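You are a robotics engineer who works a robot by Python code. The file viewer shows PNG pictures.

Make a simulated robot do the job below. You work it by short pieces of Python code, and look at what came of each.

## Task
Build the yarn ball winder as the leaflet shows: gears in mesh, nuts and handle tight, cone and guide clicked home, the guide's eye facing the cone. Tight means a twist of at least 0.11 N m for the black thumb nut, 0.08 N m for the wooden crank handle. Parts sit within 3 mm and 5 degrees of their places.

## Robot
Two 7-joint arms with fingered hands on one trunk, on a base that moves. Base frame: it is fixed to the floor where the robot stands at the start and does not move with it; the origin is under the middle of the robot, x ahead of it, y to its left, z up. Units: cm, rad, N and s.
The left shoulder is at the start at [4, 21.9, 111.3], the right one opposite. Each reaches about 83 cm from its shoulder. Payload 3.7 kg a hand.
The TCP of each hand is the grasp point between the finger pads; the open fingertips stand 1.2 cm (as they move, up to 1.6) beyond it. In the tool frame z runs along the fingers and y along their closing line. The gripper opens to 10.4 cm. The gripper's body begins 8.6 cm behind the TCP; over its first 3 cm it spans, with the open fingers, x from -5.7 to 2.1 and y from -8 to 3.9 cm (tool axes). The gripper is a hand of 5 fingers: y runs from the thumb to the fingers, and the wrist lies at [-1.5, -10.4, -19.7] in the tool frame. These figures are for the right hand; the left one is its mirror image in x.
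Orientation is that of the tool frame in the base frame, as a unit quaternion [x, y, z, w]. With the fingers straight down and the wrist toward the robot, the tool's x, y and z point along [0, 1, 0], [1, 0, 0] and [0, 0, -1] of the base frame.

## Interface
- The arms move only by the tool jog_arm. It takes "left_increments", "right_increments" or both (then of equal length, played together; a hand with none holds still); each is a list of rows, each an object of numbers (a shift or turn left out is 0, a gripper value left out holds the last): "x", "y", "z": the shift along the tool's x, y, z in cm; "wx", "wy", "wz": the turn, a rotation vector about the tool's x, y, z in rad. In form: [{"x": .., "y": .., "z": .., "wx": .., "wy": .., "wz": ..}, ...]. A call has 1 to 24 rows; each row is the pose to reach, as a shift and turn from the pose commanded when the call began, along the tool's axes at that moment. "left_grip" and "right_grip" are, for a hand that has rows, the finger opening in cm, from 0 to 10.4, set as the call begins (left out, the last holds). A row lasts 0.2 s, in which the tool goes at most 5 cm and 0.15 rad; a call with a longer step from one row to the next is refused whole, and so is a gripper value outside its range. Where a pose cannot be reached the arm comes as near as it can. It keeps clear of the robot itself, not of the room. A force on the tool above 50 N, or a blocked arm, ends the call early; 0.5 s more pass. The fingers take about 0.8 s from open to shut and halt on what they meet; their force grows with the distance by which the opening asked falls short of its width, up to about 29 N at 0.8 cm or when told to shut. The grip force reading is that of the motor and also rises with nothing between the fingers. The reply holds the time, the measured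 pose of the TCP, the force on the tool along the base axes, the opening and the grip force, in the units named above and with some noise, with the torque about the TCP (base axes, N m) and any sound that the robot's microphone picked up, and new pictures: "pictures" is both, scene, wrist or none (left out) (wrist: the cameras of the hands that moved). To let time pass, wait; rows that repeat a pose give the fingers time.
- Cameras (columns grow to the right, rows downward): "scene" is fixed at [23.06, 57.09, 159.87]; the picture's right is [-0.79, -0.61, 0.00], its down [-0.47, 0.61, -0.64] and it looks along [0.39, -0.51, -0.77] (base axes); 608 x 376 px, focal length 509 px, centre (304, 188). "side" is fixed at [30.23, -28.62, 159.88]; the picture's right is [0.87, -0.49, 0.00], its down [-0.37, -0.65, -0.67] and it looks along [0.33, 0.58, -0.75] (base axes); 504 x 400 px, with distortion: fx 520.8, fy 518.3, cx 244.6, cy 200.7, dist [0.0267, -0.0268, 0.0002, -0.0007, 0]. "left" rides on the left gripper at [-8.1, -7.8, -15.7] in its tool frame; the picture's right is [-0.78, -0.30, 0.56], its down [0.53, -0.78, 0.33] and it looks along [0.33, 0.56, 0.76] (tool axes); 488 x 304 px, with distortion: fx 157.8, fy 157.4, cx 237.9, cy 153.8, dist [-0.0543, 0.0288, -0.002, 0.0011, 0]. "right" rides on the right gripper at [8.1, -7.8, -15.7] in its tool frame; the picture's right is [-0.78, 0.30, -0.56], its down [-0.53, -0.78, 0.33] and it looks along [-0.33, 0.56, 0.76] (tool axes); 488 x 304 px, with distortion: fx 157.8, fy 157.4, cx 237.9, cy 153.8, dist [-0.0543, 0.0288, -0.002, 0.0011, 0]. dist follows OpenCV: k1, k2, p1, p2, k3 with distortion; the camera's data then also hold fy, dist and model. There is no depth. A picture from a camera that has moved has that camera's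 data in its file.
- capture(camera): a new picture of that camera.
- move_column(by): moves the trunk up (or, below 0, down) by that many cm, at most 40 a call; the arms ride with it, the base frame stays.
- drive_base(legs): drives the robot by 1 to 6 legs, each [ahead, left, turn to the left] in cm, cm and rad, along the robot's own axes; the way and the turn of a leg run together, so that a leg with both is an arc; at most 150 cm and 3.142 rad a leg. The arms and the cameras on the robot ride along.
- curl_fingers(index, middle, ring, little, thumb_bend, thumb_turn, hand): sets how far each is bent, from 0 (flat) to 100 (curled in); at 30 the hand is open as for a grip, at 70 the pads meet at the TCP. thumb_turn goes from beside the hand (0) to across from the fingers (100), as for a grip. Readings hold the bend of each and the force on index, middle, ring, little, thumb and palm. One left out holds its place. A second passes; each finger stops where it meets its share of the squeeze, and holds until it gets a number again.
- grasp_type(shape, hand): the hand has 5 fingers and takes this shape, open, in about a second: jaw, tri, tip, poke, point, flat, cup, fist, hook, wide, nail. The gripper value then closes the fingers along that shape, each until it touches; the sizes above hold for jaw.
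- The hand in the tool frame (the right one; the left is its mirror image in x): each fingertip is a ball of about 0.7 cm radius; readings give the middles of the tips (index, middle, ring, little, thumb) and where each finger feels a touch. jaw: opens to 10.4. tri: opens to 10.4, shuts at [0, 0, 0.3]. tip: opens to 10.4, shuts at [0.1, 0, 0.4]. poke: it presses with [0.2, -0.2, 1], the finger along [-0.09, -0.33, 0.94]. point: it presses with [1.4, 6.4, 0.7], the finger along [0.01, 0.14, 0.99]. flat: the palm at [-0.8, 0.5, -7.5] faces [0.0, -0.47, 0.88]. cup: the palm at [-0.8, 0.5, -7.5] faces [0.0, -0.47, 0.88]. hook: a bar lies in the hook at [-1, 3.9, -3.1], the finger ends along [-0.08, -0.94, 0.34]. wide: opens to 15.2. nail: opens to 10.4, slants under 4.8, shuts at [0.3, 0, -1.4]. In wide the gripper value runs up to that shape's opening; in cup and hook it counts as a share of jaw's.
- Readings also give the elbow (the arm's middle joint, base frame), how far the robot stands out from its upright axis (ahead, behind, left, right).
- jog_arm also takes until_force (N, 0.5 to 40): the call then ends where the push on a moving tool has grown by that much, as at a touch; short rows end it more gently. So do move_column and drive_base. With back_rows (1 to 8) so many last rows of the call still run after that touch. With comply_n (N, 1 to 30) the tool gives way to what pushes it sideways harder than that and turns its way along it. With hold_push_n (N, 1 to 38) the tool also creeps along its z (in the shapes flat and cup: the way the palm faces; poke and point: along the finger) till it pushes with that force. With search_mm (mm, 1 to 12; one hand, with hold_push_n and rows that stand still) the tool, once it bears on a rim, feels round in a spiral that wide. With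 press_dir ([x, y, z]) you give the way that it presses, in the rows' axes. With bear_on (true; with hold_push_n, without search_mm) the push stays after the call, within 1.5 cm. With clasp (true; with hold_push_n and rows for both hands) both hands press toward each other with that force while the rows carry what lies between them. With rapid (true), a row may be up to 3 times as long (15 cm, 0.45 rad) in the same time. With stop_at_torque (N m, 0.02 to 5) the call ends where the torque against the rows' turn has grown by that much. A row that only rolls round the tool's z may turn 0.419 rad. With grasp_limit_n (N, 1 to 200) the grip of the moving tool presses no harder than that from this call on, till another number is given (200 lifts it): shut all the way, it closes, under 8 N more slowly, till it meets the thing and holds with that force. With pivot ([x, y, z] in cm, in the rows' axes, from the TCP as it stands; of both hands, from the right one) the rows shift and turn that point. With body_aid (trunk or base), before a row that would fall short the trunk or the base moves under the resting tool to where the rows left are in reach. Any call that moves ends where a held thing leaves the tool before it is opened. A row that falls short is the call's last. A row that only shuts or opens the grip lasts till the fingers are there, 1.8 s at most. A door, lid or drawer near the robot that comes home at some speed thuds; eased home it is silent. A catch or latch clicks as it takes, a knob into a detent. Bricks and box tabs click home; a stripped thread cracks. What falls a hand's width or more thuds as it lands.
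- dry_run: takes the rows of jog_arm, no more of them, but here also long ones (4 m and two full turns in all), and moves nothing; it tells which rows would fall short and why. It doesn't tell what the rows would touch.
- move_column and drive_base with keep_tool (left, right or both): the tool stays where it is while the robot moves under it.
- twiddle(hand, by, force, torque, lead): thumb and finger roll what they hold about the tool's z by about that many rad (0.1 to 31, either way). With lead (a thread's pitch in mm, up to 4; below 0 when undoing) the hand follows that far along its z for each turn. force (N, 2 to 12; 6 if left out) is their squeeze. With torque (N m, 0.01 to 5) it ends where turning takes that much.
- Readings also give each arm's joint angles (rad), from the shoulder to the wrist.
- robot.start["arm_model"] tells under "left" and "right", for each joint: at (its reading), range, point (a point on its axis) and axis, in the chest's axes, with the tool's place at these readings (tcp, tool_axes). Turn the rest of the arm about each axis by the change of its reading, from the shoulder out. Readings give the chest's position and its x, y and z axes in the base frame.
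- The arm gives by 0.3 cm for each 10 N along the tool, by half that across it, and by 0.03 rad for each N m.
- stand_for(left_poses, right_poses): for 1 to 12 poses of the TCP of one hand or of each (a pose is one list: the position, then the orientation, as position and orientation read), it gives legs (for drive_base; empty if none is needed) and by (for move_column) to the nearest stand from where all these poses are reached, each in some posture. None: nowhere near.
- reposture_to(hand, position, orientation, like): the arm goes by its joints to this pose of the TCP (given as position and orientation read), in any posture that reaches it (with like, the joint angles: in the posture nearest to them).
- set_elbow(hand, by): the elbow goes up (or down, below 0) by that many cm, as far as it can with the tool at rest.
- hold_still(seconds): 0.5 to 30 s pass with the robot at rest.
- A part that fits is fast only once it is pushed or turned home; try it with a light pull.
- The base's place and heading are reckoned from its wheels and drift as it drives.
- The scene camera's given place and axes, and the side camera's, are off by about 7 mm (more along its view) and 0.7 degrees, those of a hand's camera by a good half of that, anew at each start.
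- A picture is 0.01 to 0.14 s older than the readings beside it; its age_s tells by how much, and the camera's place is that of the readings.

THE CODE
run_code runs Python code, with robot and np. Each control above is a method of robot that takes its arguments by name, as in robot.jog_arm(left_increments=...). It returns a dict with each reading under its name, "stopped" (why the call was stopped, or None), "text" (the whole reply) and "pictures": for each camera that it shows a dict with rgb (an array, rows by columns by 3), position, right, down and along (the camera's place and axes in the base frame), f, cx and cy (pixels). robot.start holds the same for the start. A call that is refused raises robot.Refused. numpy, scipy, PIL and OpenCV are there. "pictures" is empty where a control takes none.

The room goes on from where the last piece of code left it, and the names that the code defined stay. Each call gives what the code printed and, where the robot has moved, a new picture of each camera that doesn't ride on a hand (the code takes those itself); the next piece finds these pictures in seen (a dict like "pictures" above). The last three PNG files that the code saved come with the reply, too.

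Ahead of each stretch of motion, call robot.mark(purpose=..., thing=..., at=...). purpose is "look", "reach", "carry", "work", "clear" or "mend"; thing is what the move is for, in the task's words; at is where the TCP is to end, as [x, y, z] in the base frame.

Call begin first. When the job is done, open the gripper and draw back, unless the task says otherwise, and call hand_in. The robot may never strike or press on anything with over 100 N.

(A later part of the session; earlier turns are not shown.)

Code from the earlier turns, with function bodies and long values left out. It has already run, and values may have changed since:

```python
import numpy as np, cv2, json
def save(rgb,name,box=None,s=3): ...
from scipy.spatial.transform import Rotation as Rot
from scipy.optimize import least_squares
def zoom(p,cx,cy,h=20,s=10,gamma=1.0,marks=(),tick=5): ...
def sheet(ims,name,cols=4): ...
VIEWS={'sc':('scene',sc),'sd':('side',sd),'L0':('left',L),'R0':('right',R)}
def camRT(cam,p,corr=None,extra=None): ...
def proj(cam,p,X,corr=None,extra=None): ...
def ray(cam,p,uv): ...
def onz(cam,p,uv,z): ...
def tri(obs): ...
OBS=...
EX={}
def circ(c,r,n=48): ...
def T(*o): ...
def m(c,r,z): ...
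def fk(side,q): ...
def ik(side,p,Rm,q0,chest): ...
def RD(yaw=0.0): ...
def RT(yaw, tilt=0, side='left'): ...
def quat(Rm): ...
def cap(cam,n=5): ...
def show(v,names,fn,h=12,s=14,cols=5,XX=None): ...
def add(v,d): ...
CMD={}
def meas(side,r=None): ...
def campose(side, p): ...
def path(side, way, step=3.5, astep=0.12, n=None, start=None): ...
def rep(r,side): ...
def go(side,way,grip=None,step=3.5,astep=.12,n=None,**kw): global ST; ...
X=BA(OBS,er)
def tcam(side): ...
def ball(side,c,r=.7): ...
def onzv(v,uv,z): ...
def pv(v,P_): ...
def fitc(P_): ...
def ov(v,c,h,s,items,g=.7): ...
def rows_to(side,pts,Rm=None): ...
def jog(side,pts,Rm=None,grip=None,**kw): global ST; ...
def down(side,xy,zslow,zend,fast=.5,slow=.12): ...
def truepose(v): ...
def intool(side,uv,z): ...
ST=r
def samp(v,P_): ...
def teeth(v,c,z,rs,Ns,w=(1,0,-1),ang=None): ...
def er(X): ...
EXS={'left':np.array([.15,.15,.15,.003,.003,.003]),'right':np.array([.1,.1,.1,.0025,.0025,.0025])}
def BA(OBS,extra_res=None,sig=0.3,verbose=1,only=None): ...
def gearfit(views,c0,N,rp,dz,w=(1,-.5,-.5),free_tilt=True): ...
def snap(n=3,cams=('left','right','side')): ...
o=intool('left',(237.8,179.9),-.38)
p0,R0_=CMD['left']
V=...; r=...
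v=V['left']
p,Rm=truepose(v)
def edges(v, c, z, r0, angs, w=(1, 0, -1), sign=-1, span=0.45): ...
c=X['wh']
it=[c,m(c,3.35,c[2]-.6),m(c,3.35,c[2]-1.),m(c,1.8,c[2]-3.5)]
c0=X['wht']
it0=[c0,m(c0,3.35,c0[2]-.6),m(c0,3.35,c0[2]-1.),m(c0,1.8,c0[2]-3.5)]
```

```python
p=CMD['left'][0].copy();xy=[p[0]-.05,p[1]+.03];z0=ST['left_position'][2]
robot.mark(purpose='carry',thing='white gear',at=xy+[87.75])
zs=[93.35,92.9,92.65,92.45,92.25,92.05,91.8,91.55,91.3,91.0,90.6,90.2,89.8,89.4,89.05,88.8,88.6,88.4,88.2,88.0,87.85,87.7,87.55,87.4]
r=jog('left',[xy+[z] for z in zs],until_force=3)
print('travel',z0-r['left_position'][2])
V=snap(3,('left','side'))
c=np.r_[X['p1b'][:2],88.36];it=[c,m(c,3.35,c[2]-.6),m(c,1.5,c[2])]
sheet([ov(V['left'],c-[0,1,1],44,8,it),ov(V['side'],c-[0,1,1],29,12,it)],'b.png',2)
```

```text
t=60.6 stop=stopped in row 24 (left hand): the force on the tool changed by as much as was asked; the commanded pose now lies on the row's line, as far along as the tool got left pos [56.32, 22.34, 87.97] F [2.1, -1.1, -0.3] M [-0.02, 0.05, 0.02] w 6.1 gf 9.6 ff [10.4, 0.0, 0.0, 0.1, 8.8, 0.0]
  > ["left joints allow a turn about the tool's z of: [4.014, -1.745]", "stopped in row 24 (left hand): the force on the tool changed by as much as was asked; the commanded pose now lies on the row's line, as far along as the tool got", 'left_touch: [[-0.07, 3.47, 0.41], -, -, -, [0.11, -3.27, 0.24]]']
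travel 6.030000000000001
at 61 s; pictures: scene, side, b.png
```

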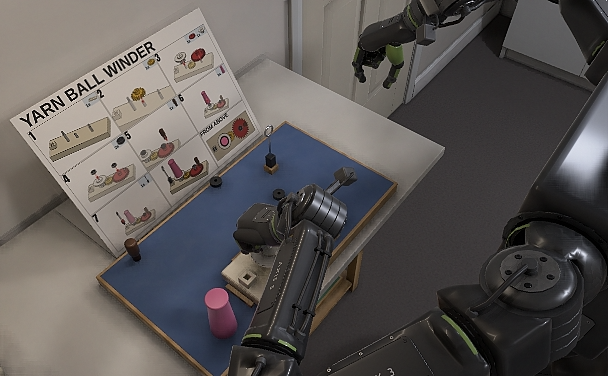

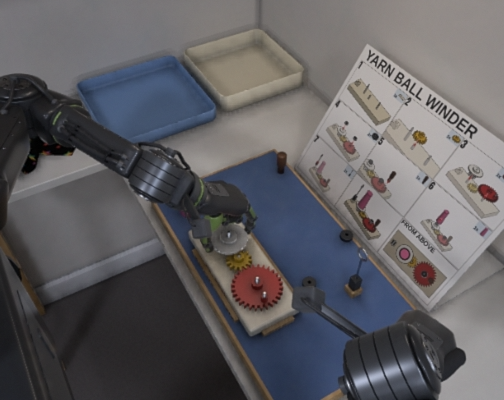

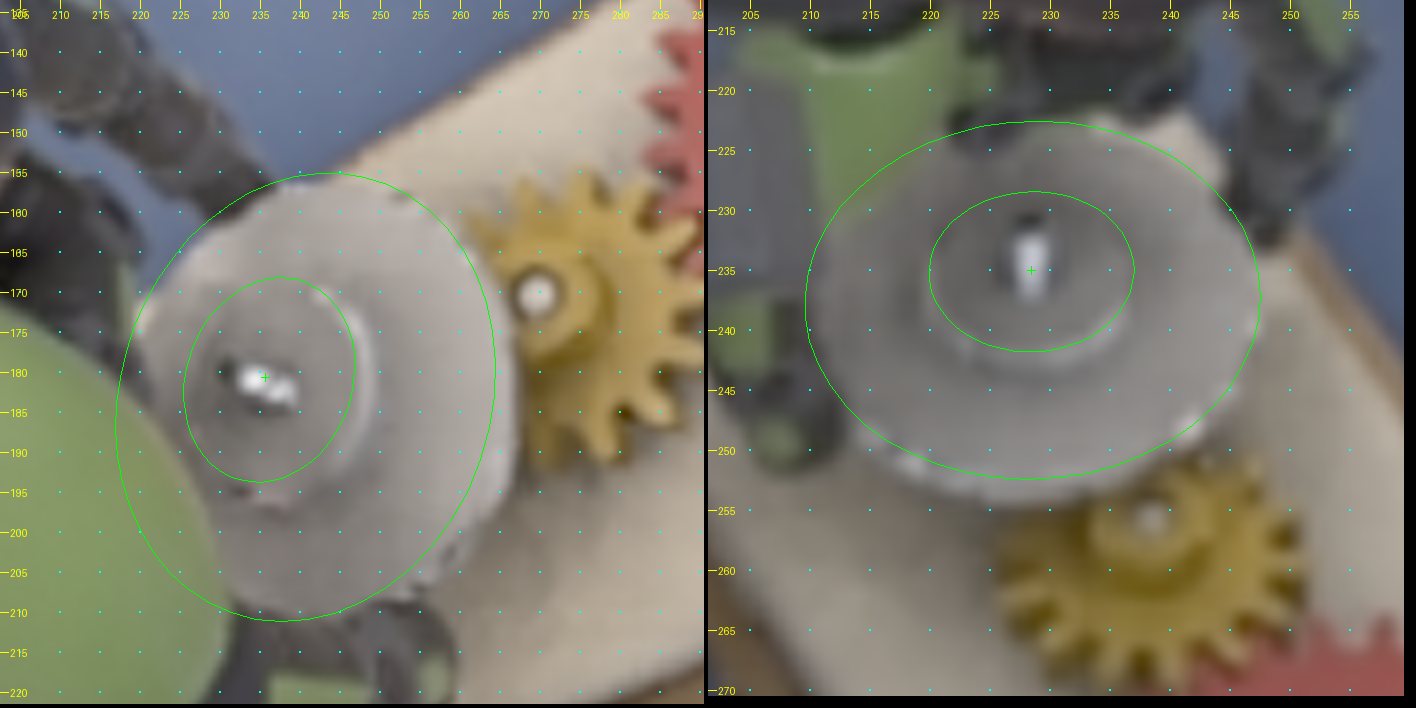

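```python
p=CMD['left'][0].copy()
robot.mark(purpose='clear',thing='white gear',at=(p+[0,0,3]).tolist())
r=jog('left',[p+[0,0,.0],p+[0,0,.03],p+[0,0,.12],p+[0,0,.9],p+[0,0,2.6]],grip=7.7)
h=[X['nutB'][0]-.25,X['nutB'][1],87.0]
robot.mark(purpose='reach',thing='black thumb nut',at=h)
r=go('left',[(p+[1,0,5],None),([73,16.5,91.5],RT(-.3)),(h,RT(-.35))],grip=3.3,step=3)
print(r['left_fingertips'])
V=snap(4,('left','side','scene'));v=V['left'];print(V)
save(VIEWS[v][1]['rgb'],'a.png',None,3)
c=X['nutB']
sheet([ov(v,c,16,16,[c,m(c,1.12,83.95),m(c,1.12,82.75)],.5)]+show(v,['nutA','matFR','yel2','p3t','stud2'],None,h=16,s=16),'b.png',3)
c=np.r_[X['p1b'][:2],88.36];it=[c,m(c,3.35,c[2]-.6),m(c,1.5,c[2])]
sheet([ov(V['scene'],c-[0,1,1],29,12,it),ov(V['side'],c-[0,1,1],29,12,it)],'c.png',2)
```

```text
t=62.8 stop=None left pos [56.18, 22.4, 90.43] F [0.2, 0.3, -0.2] M [-0.03, -0.02, 0.0] w 7.7 gf 0.1 ff [0.0, 0.0, 0.1, 0.0, 0.0, 0.0]
  > ["left joints allow a turn about the tool's z of: [4.014, -1.745]"]
t=65.7 stop=None left pos [77.15, 14.93, 86.99] F [0.2, -1.0, -0.7] M [0.02, 0.02, 0.03] w 3.18 gf 0.1 ff [0.1, 0.0, 0.1, 0.1, 0.0, 0.0]
  > ["left joints allow a turn about the tool's z of: [1.222, -1.92]"]
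[[-0.1, 2.41, 0.33], [0.84, -0.45, -4.8], [2.51, -0.65, -5.49], [3.67, -0.74, -6.15], [0.01, -2.42, 0.35]]
{'left': 'le34', 'side': 'si35', 'scene': 'sc36'}
at 66 s; pictures: scene, side, a.png, b.png, c.png
```

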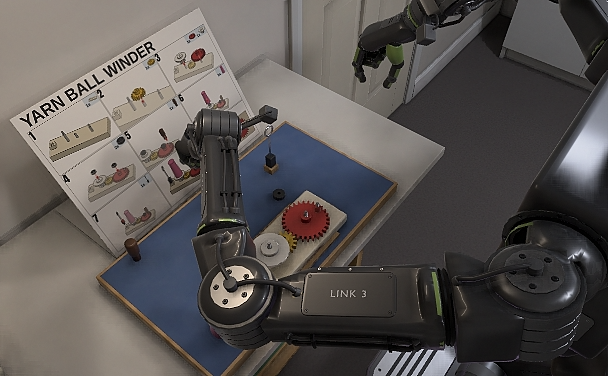

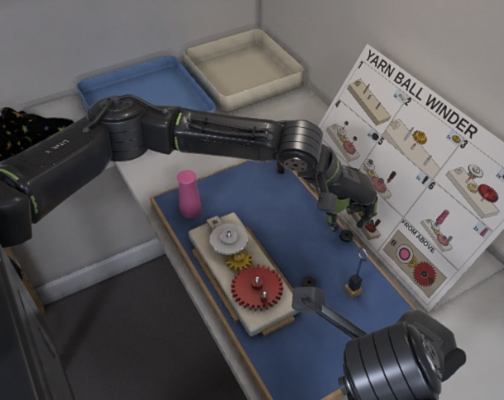

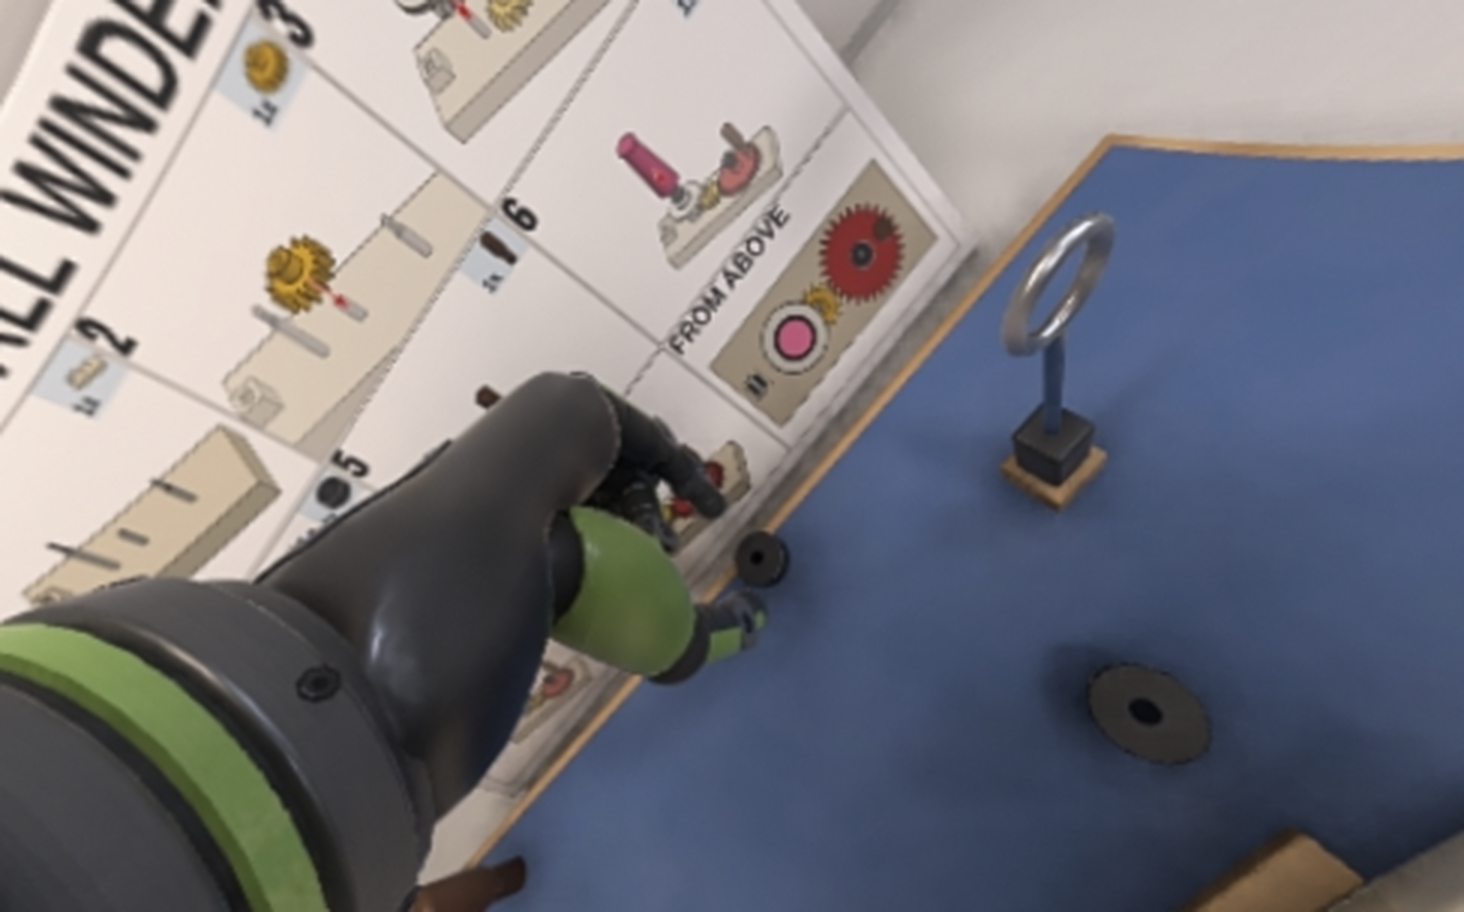

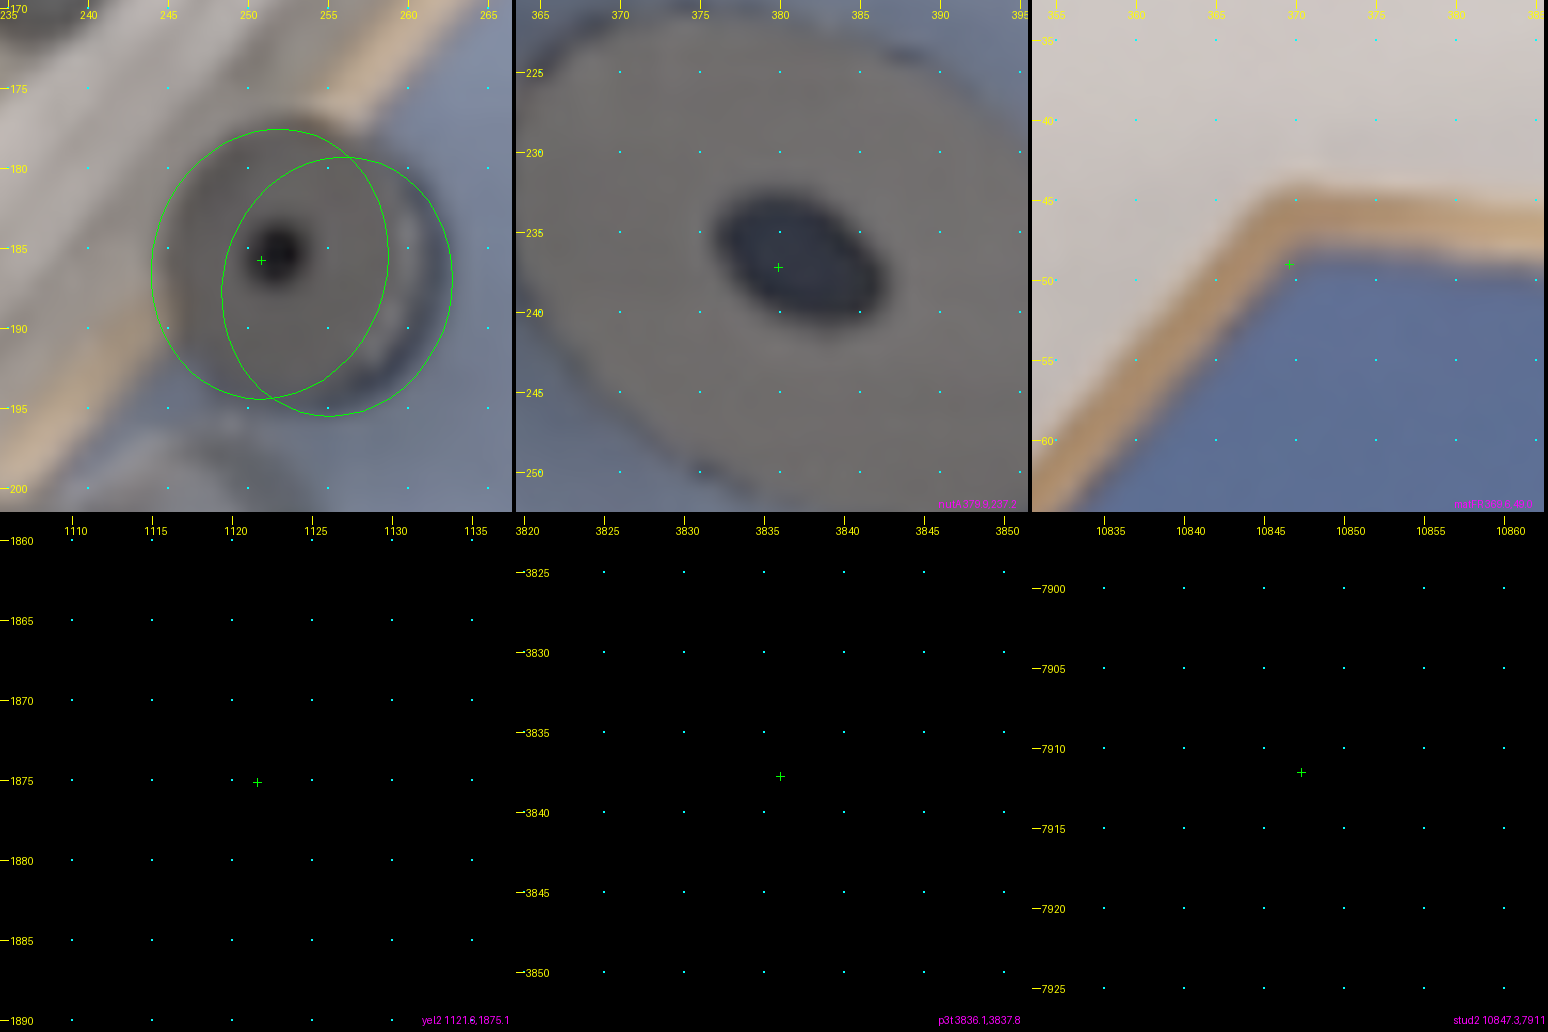

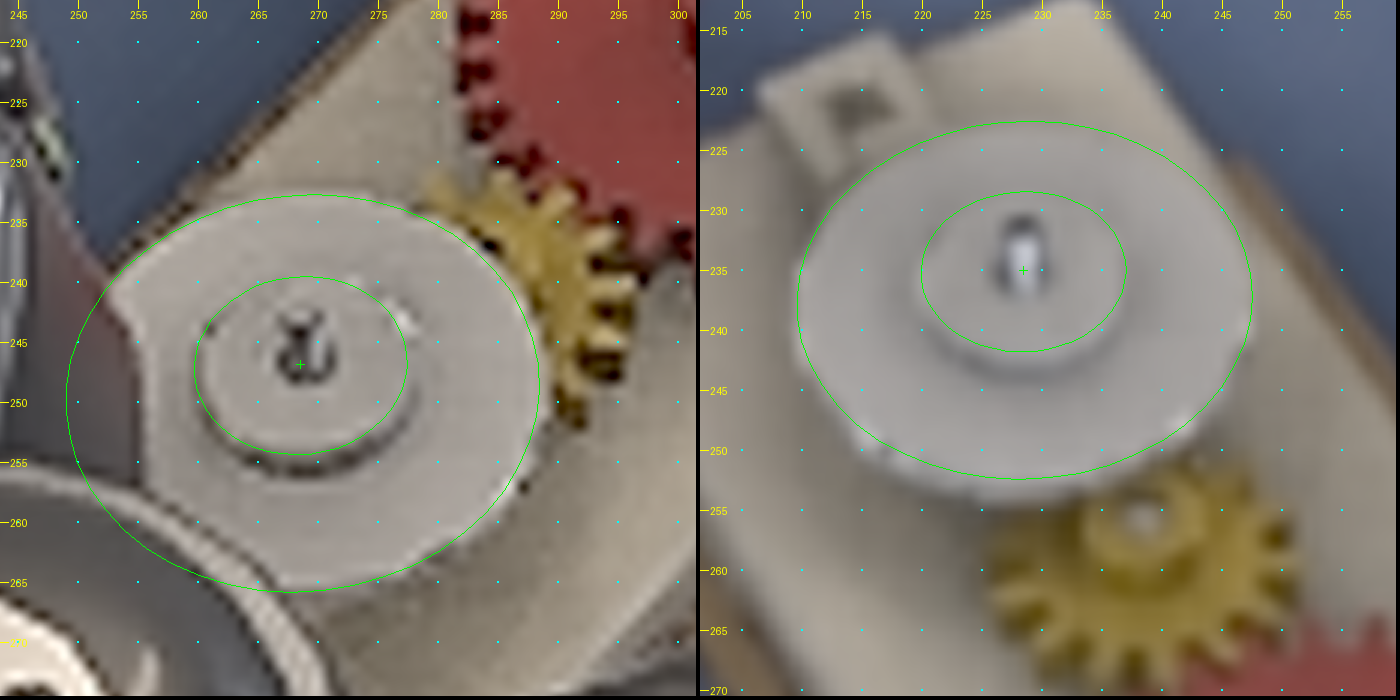

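```python
def reg(v,d,sig=.3):
    # register one hand view against the fixed landmarks
    side,p=VIEWS[v];P_=np.array([X[n] for n in d]);U=np.array(list(d.values()))
    f=lambda e:np.r_[((proj(side,p,P_,None,e)-U)/sig).ravel(),e/EXS[side]]
    s=least_squares(f,np.zeros(6));EX[v]=s.x;print('res',(s.fun[:-6]*sig).round(1),'ex',s.x.round(3))
    p,Rm=truepose(v);print('true',p.round(2),'cmd',CMD[side][0].round(2),np.degrees(Rot.from_matrix(CMD[side][1].T@Rm).as_rotvec()).round(1));return p,Rm
d={'nutA':(381.3,236.7),'nutB':(251.8,185.3),'matFR':(369.8,48.2)};add(v,d)
p,Rm=reg(v,d);o=Rm.T@(X['nutB']-p);print(o)
p0,R0_=CMD['left'];t=p0+R0_@np.array([o[0]+.04,o[1]+.03,o[2]+.02]);print(t)
robot.mark(purpose='reach',thing='black thumb nut',at=t.tolist())
r=jog('left',down('left',t[:2],t[2]+.5,t[2],fast=.5,slow=.17),until_force=2.0)
v=snap(3,('left',))['left'];ft=ST['left_fingertips']
zoom(VIEWS[v][1],240,183,24,16,.5,[ball('left',ft[0]),ball('left',ft[4]),proj('left',tcam('left'),circ([-.04,-.03,0.],1.12)),proj('left',tcam('left'),[-.04,-.03,0.])]).save('a.png')
```

```text
res [-0.  -0.2 -0.3  0.2  0.3  0.1] ex [-0.071  0.042  0.014  0.    -0.     0.003]
true [77.28 14.76 87.  ] cmd [77.07 14.64 87.  ] [ 0.3  0.2 -0. ]
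[-0.11416174  0.08726493  2.96226148]
[77.1507236  14.5274911  84.01773852]
t=68.0 stop=stopped in row 8 (left hand): the force on the tool changed by as much as was asked; the commanded pose now lies on the row's line, as far along as the tool got left pos [77.11, 14.66, 84.05] F [-0.3, -0.3, 1.5] M [-0.02, 0.01, 0.0] w 3.18 gf 0.0 ff [0.0, 0.0, 0.0, 0.0, 0.8, 0.0]
  > ["left joints allow a turn about the tool's z of: [1.222, -1.92]", "stopped in row 8 (left hand): the force on the tool changed by as much as was asked; the commanded pose now lies on the row's line, as far along as the tool got", 'left_touch: [-, -, -, -, [-0.29, -2.84, 1.18]]']
at 68 s; pictures: scene, side, a.png
```

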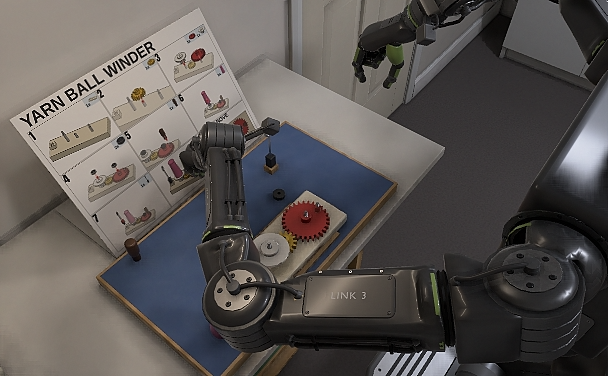

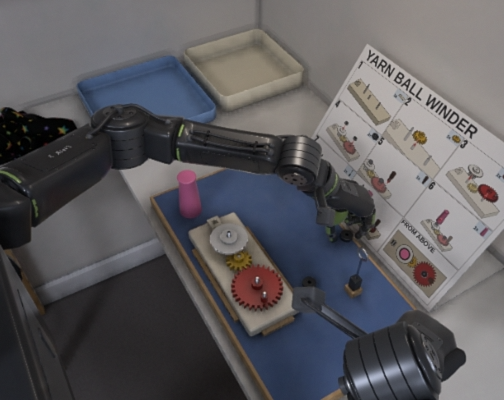

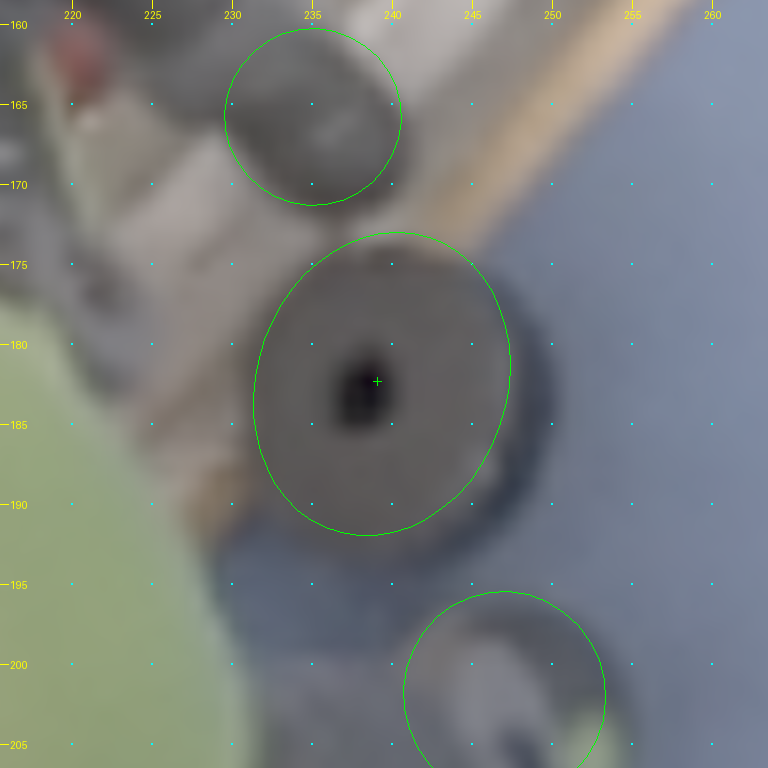

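```python
p0,R0_=CMD['left'];p=p0+R0_@np.array([.05,-.08,-.03])
r=jog('left',[p]*6,grip=0,grasp_limit_n=10)
if r['left_gripper_force']>5 and r['left_grip_width']>1.4:
    h=[X['p1b'][0]-.3,X['p1b'][1],91.6]
    robot.mark(purpose='carry',thing='black thumb nut',at=h)
    r=go('left',[(p+[-.3,0,5],None),([70,17.5,92.5],RT(0)),([59,21.5,92.8],RT(.5)),(h,RT(.6))],step=2.8,astep=.11)
    print(r['left_fingertips'])
    V=snap(4,('left','side','scene'));v=V['left'];print(V)
    save(VIEWS[v][1]['rgb'],'a.png',None,3)
    X['nh']=np.array([56.55,22.3,91.7]);c=X['nh'];it=[c,m(c,1.12,c[2]),m(c,1.12,c[2]-1.1),m(X['p1b'],3.35,87.76)]
    sheet([ov(v,c-[0,0,2],32,10,it,.5),ov(V['side'],c-[0,0,2],20,16,it,.5)],'b.png',2)
    show(v,['nutA','matFR','yel2','p3t','stud2'],'c.png',h=12,s=12)
```

```text
t=70.2 stop=None left pos [77.05, 14.7, 83.97] F [2.9, -0.3, 1.2] M [-0.01, -0.06, 0.02] w 1.89 gf 9.9 ff [10.6, 0.1, 0.0, 0.0, 7.8, 0.1]
  > ["left joints allow a turn about the tool's z of: [1.222, -1.92]", 'left_touch: [[-0.13, 1.39, 0.74], -, -, -, [-0.02, -1.06, 0.29]]']
t=73.5 stop=None left pos [56.35, 22.56, 91.5] F [-0.8, -0.6, 0.2] M [0.0, 0.02, 0.01] w 1.86 gf 4.3 ff [4.4, 0.0, 0.1, 0.1, 4.4, 0.0]
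  > ["left joints allow a turn about the tool's z of: [4.712, -1.047]", 'left_touch: [[-0.01, 1.08, 0.39], -, -, -, [-0.11, -1.3, 0.3]]']
[[-0.04, 1.63, 0.51], [0.78, -0.29, -5.72], [2.52, -0.5, -6.36], [3.69, -0.61, -6.92], [-0.04, -1.84, 0.28]]
{'left': 'le38', 'side': 'si39', 'scene': 'sc40'}
at 73 s; pictures: scene, side, a.png, b.png, c.png
```

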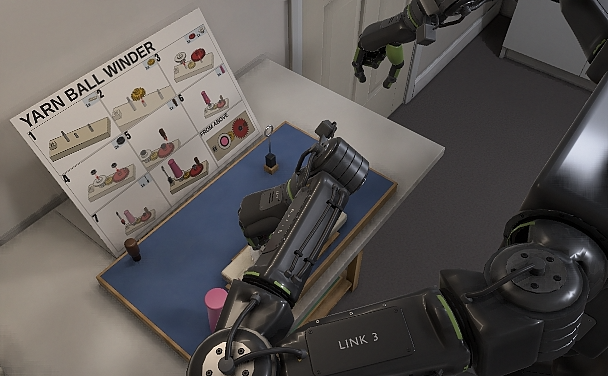

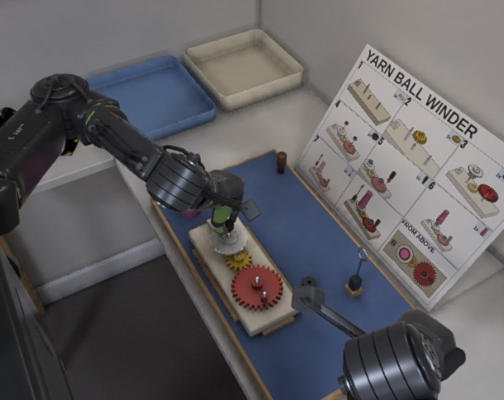

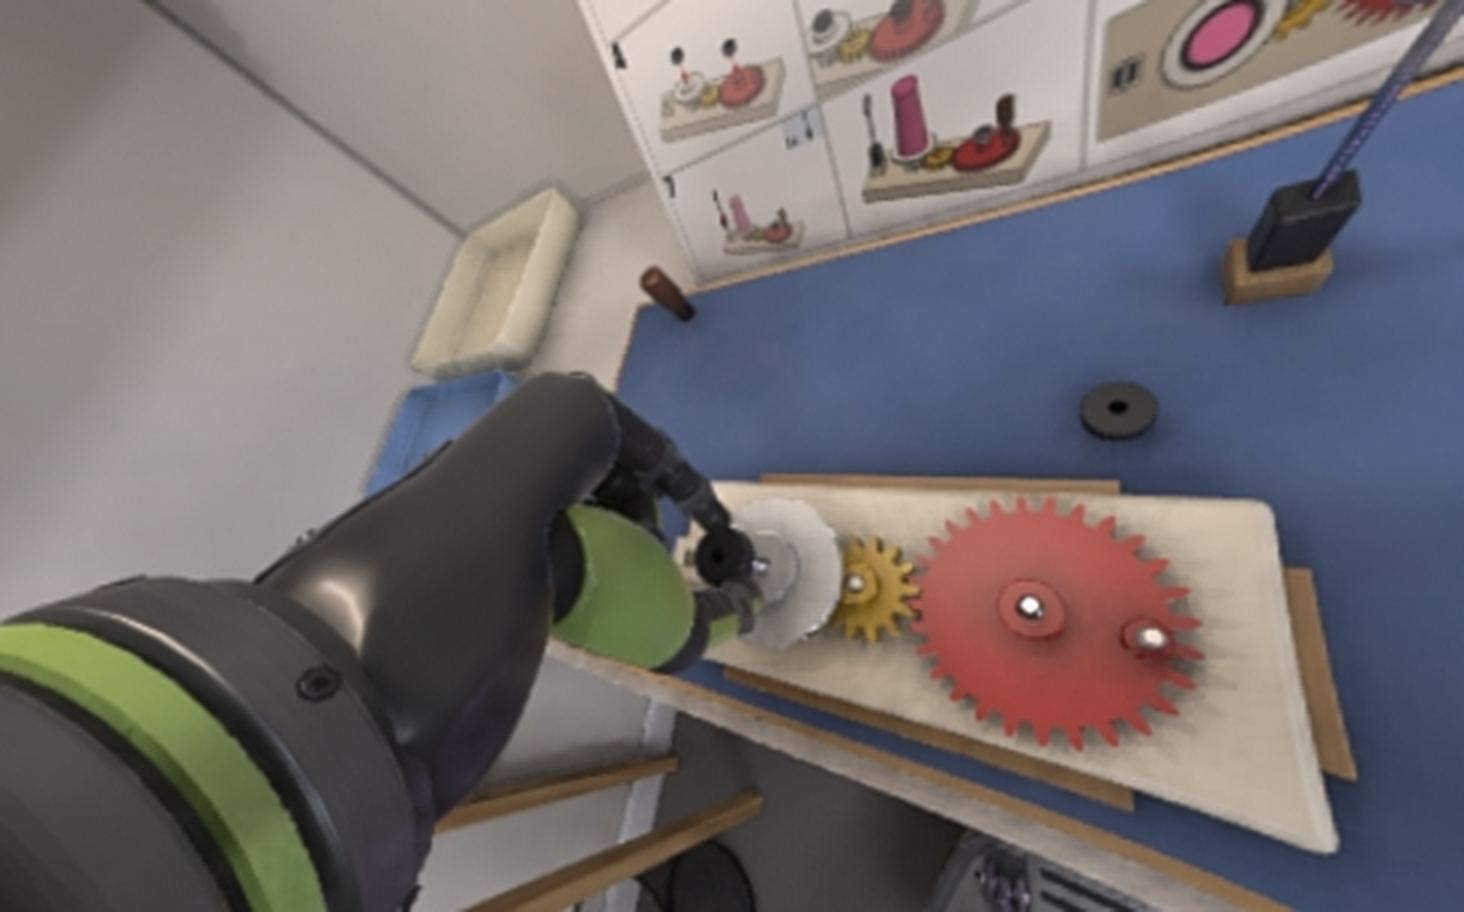

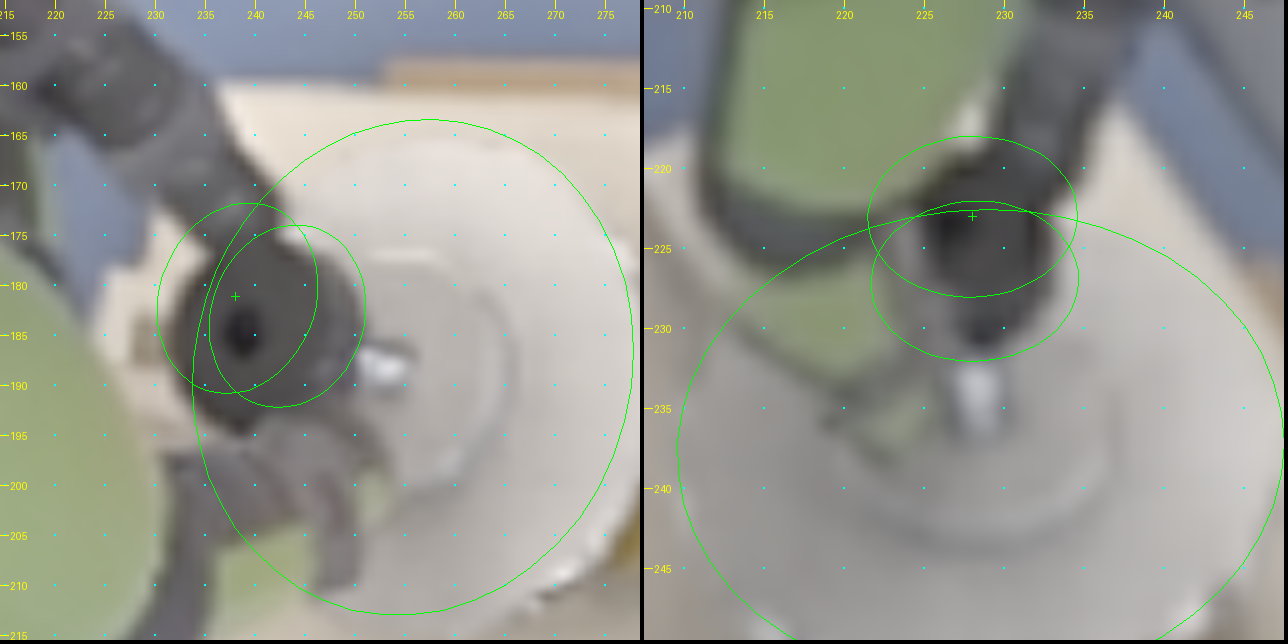

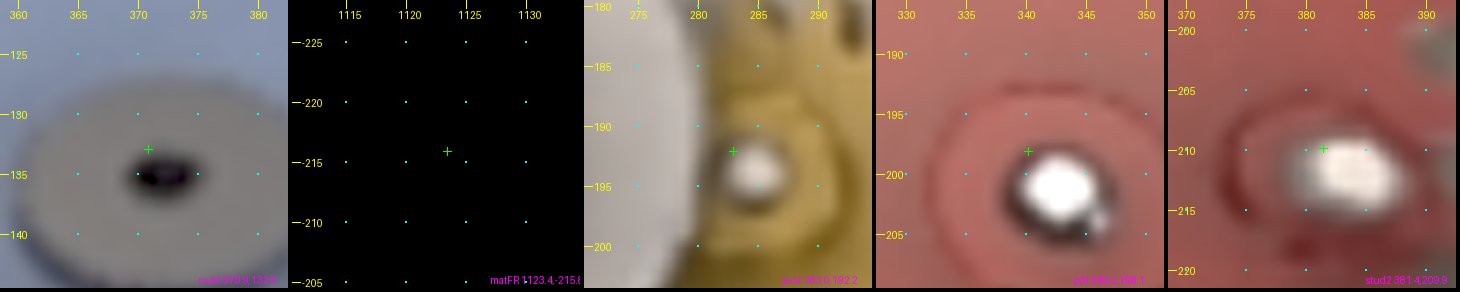

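```python
add('le28',{'p3t':(327.9,156.4),'stud2':(353.9,146.5)})
add('si25',{'p3t':(256.8,277.4),'stud2':(264.0,292.4)})
add('le23',{'p3t':(388.3,153.6)})
d={'nutA':(372.2,135.3),'yel2':(284.6,193.9),'p3t':(342.7,201.3),'stud2':(383.8,212.1)};add(v,d)
def er(X): return [(X['nutA'][2]-X['nutB'][2])/.03,(X['matFR'][2]-X['matFL'][2])/.05,(X['p1b'][2]-X['p2b'][2])/.05,(X['p1b'][2]-X['p3b'][2])/.05,(X['yel'][2]-1.03-83.68)/.12,(X['yel2'][0]-X['p2b'][0])/.04,(X['yel2'][1]-X['p2b'][1])/.04,(X['p3t'][0]-X['p3b'][0])/.04,(X['p3t'][1]-X['p3b'][1])/.04]
BA(OBS,er)
p,Rm=truepose(v);print(p,CMD['left'][0],np.degrees(Rot.from_matrix(CMD['left'][1].T@Rm).as_rotvec()))
for z in (-.1,0,.1):
    o=intool('left',(238.7,184.8),z);print(o,p+Rm@o)
print('side',onzv(V['side'],(226.5,223.3),91.7))
c=p+Rm@intool('left',(238.7,184.8),0);it=[c,m(c,1.12,c[2]),m(c,1.12,c[2]-.9),m(X['p1b'],3.35,87.76),m(X['p1b'],1.5,88.36),np.r_[X['p1b'][:2],89.5],np.r_[X['p1b'][:2],88.36]]
sheet([ov(v,c-[0,0,2],32,10,it,.5),ov(V['side'],c-[0,0,2],20,16,it,.5)],'b.png',2)
```

```text
cost 51.9987350066494
scene [ 0.6431 -0.3831 -0.476   0.0051 -0.0002 -0.0065]
side [ 0.5319 -0.7409 -0.1685  0.0044  0.0032  0.0048]
left [-0.126   0.0178  0.5847 -0.004   0.0068  0.0018]
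right [-0.0778  0.1998  0.6415 -0.0027  0.0005  0.0033]
yel [59.12 -2.37 84.67] {}
nutA [65.3   9.38 83.98] {}
nutB [77.31 14.6  83.99] {}
wht [67.58 20.86 86.2 ] {}
red [68.33 33.22 84.81] {}
sock [56.65 28.02 86.12] {}
cone [55.08 35.74 91.98] {}
matFR [77.97 -8.14 82.54] {'L1': [-0.5, 0.1], 'L2': [0.0, 0.6], 'le23': [0.7, 0.1]}
matFL [78.61 42.3  82.51] {}
leafTL [ 95.63  37.74 106.33] {}
p1b [56.55 22.27 84.84] {'L4': [0.5, 0.1]}
p2b [56.5  18.61 84.83] {}
p3b [56.48 12.31 84.85] {}
yh [56.61 18.67 90.1 ] {}
yel2 [56.5  18.57 86.73] {}
rh [56.62 12.66 91.21] {}
matNR [49.39 -7.89 82.51] {}
wh [56.61 22.23 94.4 ] {}
p3t [56.45 12.29 88.02] {}
stud2 [56.02  9.3  87.96] {}
{'L6': [-0.06, 0.04, 0.11], 'R7': [-0.01, 0.06, -0.06], 'le23': [-0.09, 0.04, 0.08], 'le28': [-0.08, -0.04, 0.03], 'le34': [-0.04, 0.05, 0.01], 'le38': [-0.15, -0.19, -0.01]}
[56.64131031 22.44022107 91.62803387] [56.24519964 22.30105294 91.6       ] [-0.60697906 -0.15907975  0.38980672]
[ 0.06324117 -0.2977362  -0.1       ] [56.35807208 22.32585979 91.72469769]
[ 0.11489511 -0.25071845  0.        ] [56.36921243 22.3953375  91.62506066]
[ 0.16654904 -0.20370071  0.1       ] [56.38035278 22.46481521 91.52542364]
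side [56.28140641 22.31816483 91.7       ]
at 73 s; pictures: b.png
```

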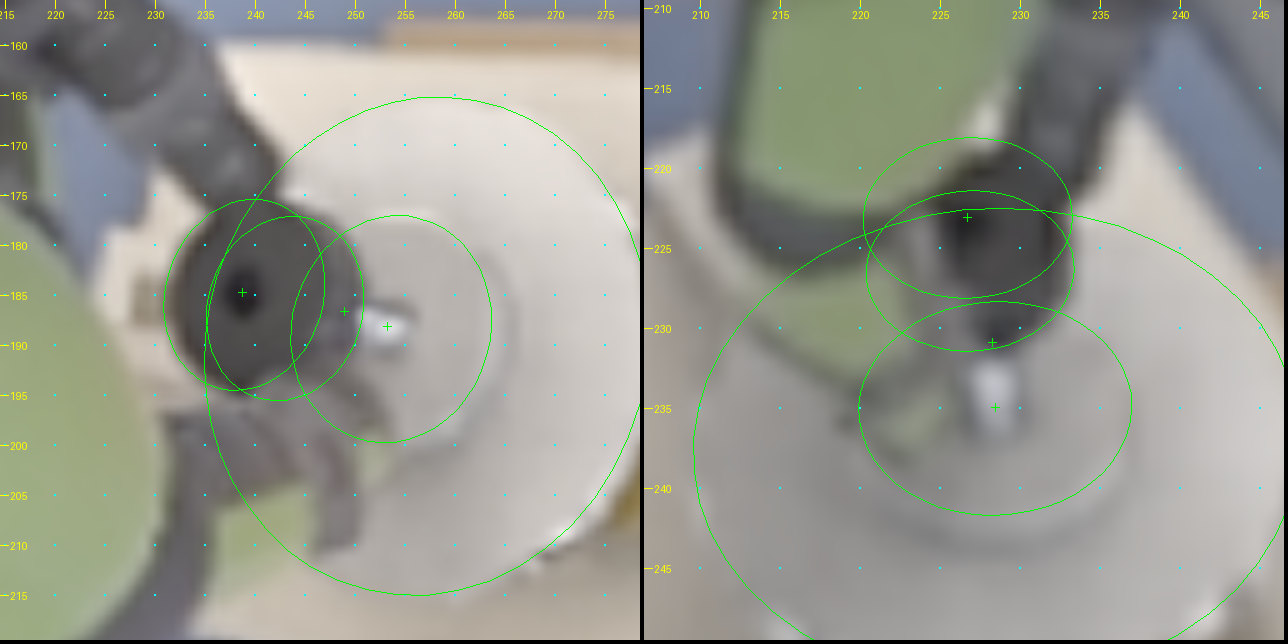

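```python
p=CMD['left'][0].copy();xy=[p[0]+.19,p[1]-.09];z0=ST['left_position'][2]
robot.mark(purpose='carry',thing='black thumb nut',at=xy+[90.4])
zs=np.r_[91.4,91.15,np.arange(90.95,89.7,-.1)]
r=jog('left',[xy+[z] for z in zs],until_force=2.5)
print('travel',z0-r['left_position'][2],r['left_fingertips'])
V=snap(3,('left','side'));v=V['left']
c=np.r_[X['p1b'][:2],90.5];it=[c,m(c,1.12,c[2]),m(X['p1b'],1.5,88.36)]
sheet([ov(v,c-[0,0,1],24,13,it,.5),ov(V['side'],c-[0,0,1],20,16,it,.5)],'b.png',2)
```

```text
t=76.0 stop=stopped in row 10 (left hand): the force on the tool changed by as much as was asked; the commanded pose now lies on the row's line, as far along as the tool got left pos [56.35, 22.38, 90.25] F [2.1, -1.2, 1.2] M [0.02, 0.02, 0.02] w 1.83 gf 5.9 ff [5.8, 0.0, 0.1, 0.0, 5.3, 0.1]
  > ["left joints allow a turn about the tool's z of: [4.712, -1.047]", "stopped in row 10 (left hand): the force on the tool changed by as much as was asked; the commanded pose now lies on the row's line, as far along as the tool got", 'left_touch: [[-0.03, 1.13, 0.37], -, -, -, [0.01, -1.33, 0.35]]']
travel 1.25 [[-0.04, 1.63, 0.51], [0.76, -0.2, -5.8], [2.56, -0.45, -6.48], [3.69, -0.49, -6.96], [0.04, -1.78, 0.32]]
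at 76 s; pictures: scene, side, b.png
```

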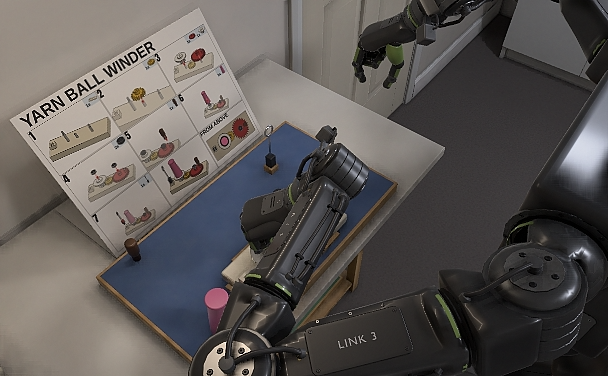

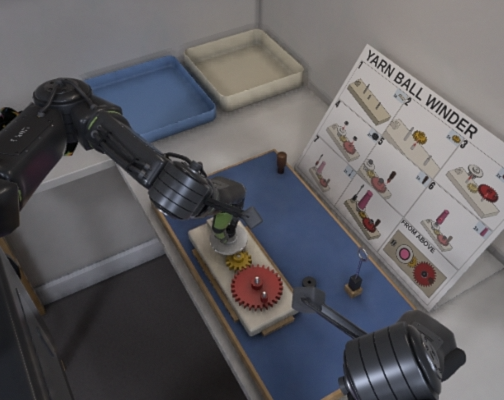

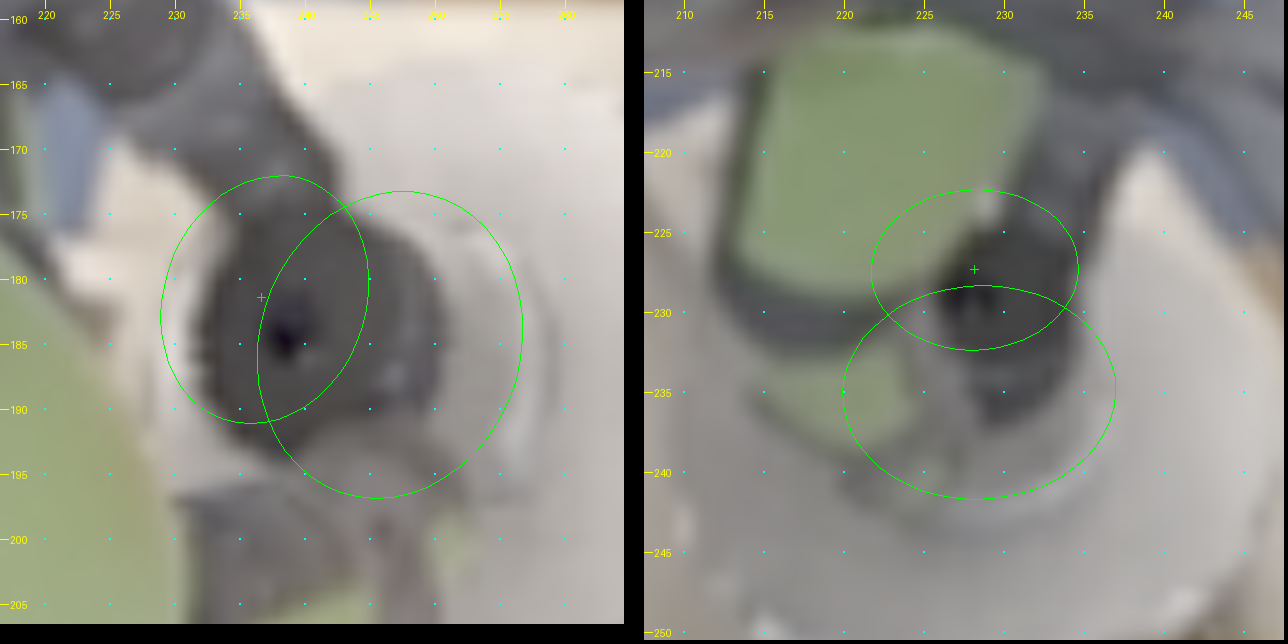

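```python
def turn(side,ang,piv=(0,0),n=None,shift=(0,0,0),**kw):
    global ST
    n=n or int(np.ceil(abs(ang)/.14));rows=[];c=np.array([piv[0],piv[1],0.])
    for i in range(1,n+1):
        a=ang*i/n;t=c-Rot.from_rotvec([0,0,a]).apply(c)+np.array(shift)*i/n
        rows.append(dict(x=float(t[0]),y=float(t[1]),z=float(t[2]),wz=float(a)))
    r=robot.jog_arm(**{side+'_increments':rows},**kw);ST=r;CMD[side]=meas(side);rep(r,side);return r
robot.mark(purpose='work',thing='black thumb nut',at=[56.35,22.35,90.1])
r=turn('left',1.2,piv=(.1,-.2),hold_push_n=3)
print(r['left_fingertips'])
V=snap(3,('left','side'));v=V['left']
c=np.r_[X['p1b'][:2],90.2];it=[c,m(c,1.12,c[2]),m(X['p1b'],1.5,88.36)]
sheet([ov(v,c-[0,0,1],24,13,it,.5),ov(V['side'],c-[0,0,1],20,16,it,.5)],'b.png',2)
```

```text
t=78.3 stop=None left pos [56.36, 22.2, 90.09] F [-0.5, 1.5, 3.3] M [0.0, 0.0, 0.05] w 1.9 gf 10.0 ff [9.0, 0.1, 0.0, 0.1, 10.1, 0.0]
  > ["left joints allow a turn about the tool's z of: [3.491, -2.269]", 'left_touch: [[0.0, 1.13, 0.44], -, -, -, [0.0, -1.31, 0.29]]']
[[-0.03, 1.47, 0.35], [0.86, -0.18, -5.88], [2.45, -0.47, -6.48], [3.75, -0.41, -7.0], [0.04, -1.78, 0.32]]
at 78 s; pictures: scene, side, b.png
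```

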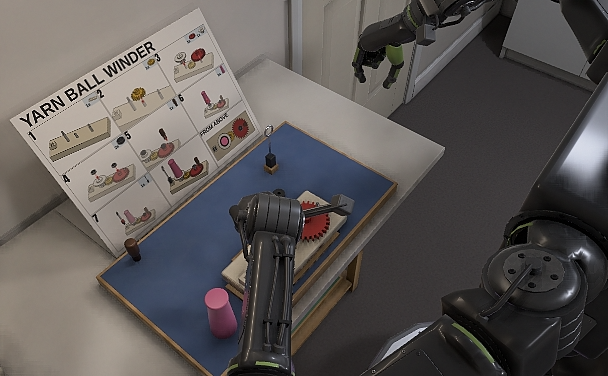

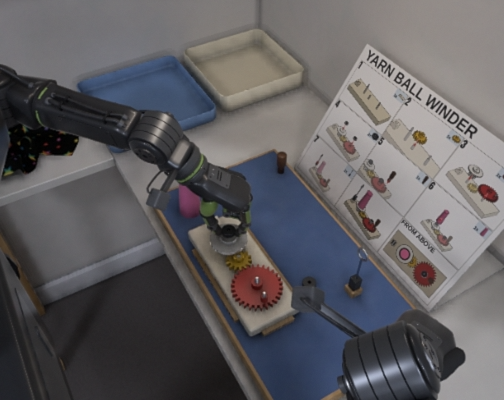

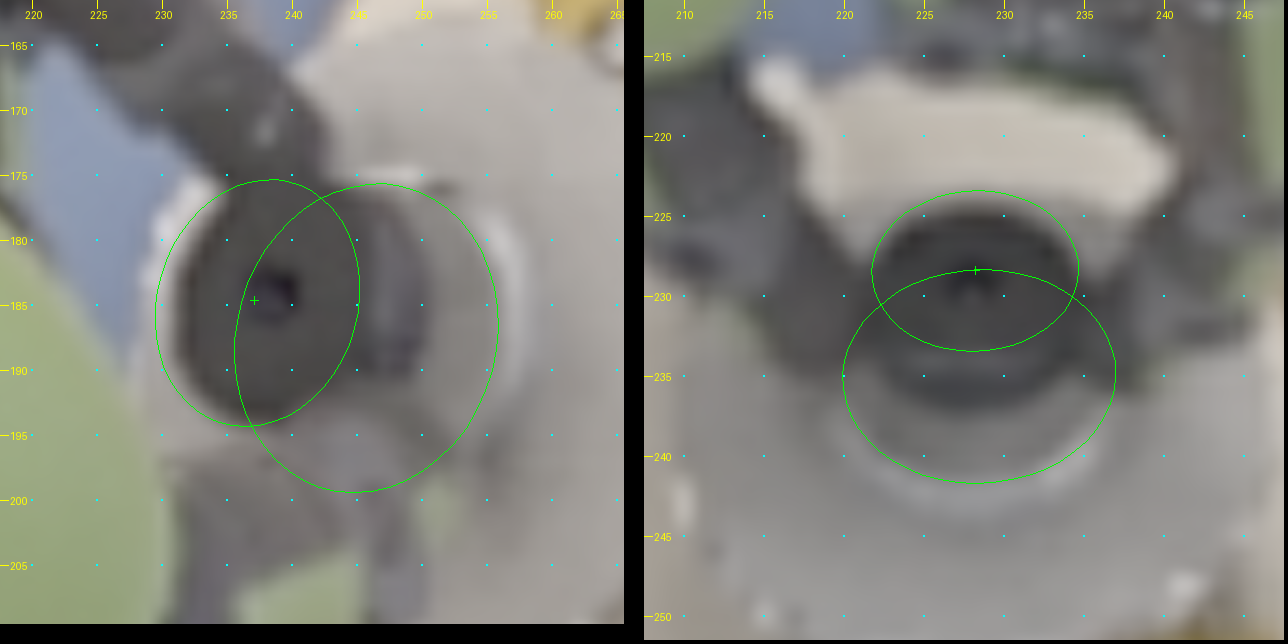

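```python
robot.mark(purpose='work',thing='black thumb nut',at=[56.35,22.2,89.6])
r=robot.twiddle(hand='left',by=12.6,force=8,torque=0.16,lead=1.5);ST=r;CMD['left']=meas('left');rep(r,'left')
print(r['left_fingertips'])
V=snap(3,('left','side'));v=V['left']
c=np.r_[X['p1b'][:2],89.5];it=[c,m(c,1.12,c[2]),m(X['p1b'],1.5,88.36)]
sheet([ov(v,c-[0,0,1],24,13,it,.5),ov(V['side'],c-[0,0,.3],20,16,it,.5)],'b.png',2)
```

```text
t=118.2 stop=None left pos [56.24, 22.19, 89.79] F [0.3, -0.4, -0.8] M [0.0, 0.0, 0.0] w 2.88 gf 0.1 ff [0.0, 0.0, 0.0, 0.0, 0.0, 0.0]
  > ['fingers rolled: 12.584', 'strokes: 20']
[[-0.13, 1.97, 0.38], [0.82, -0.37, -5.15], [2.48, -0.61, -5.85], [3.72, -0.69, -6.5], [0.12, -2.32, 0.27]]
at 118 s; pictures: scene, side, b.png
```

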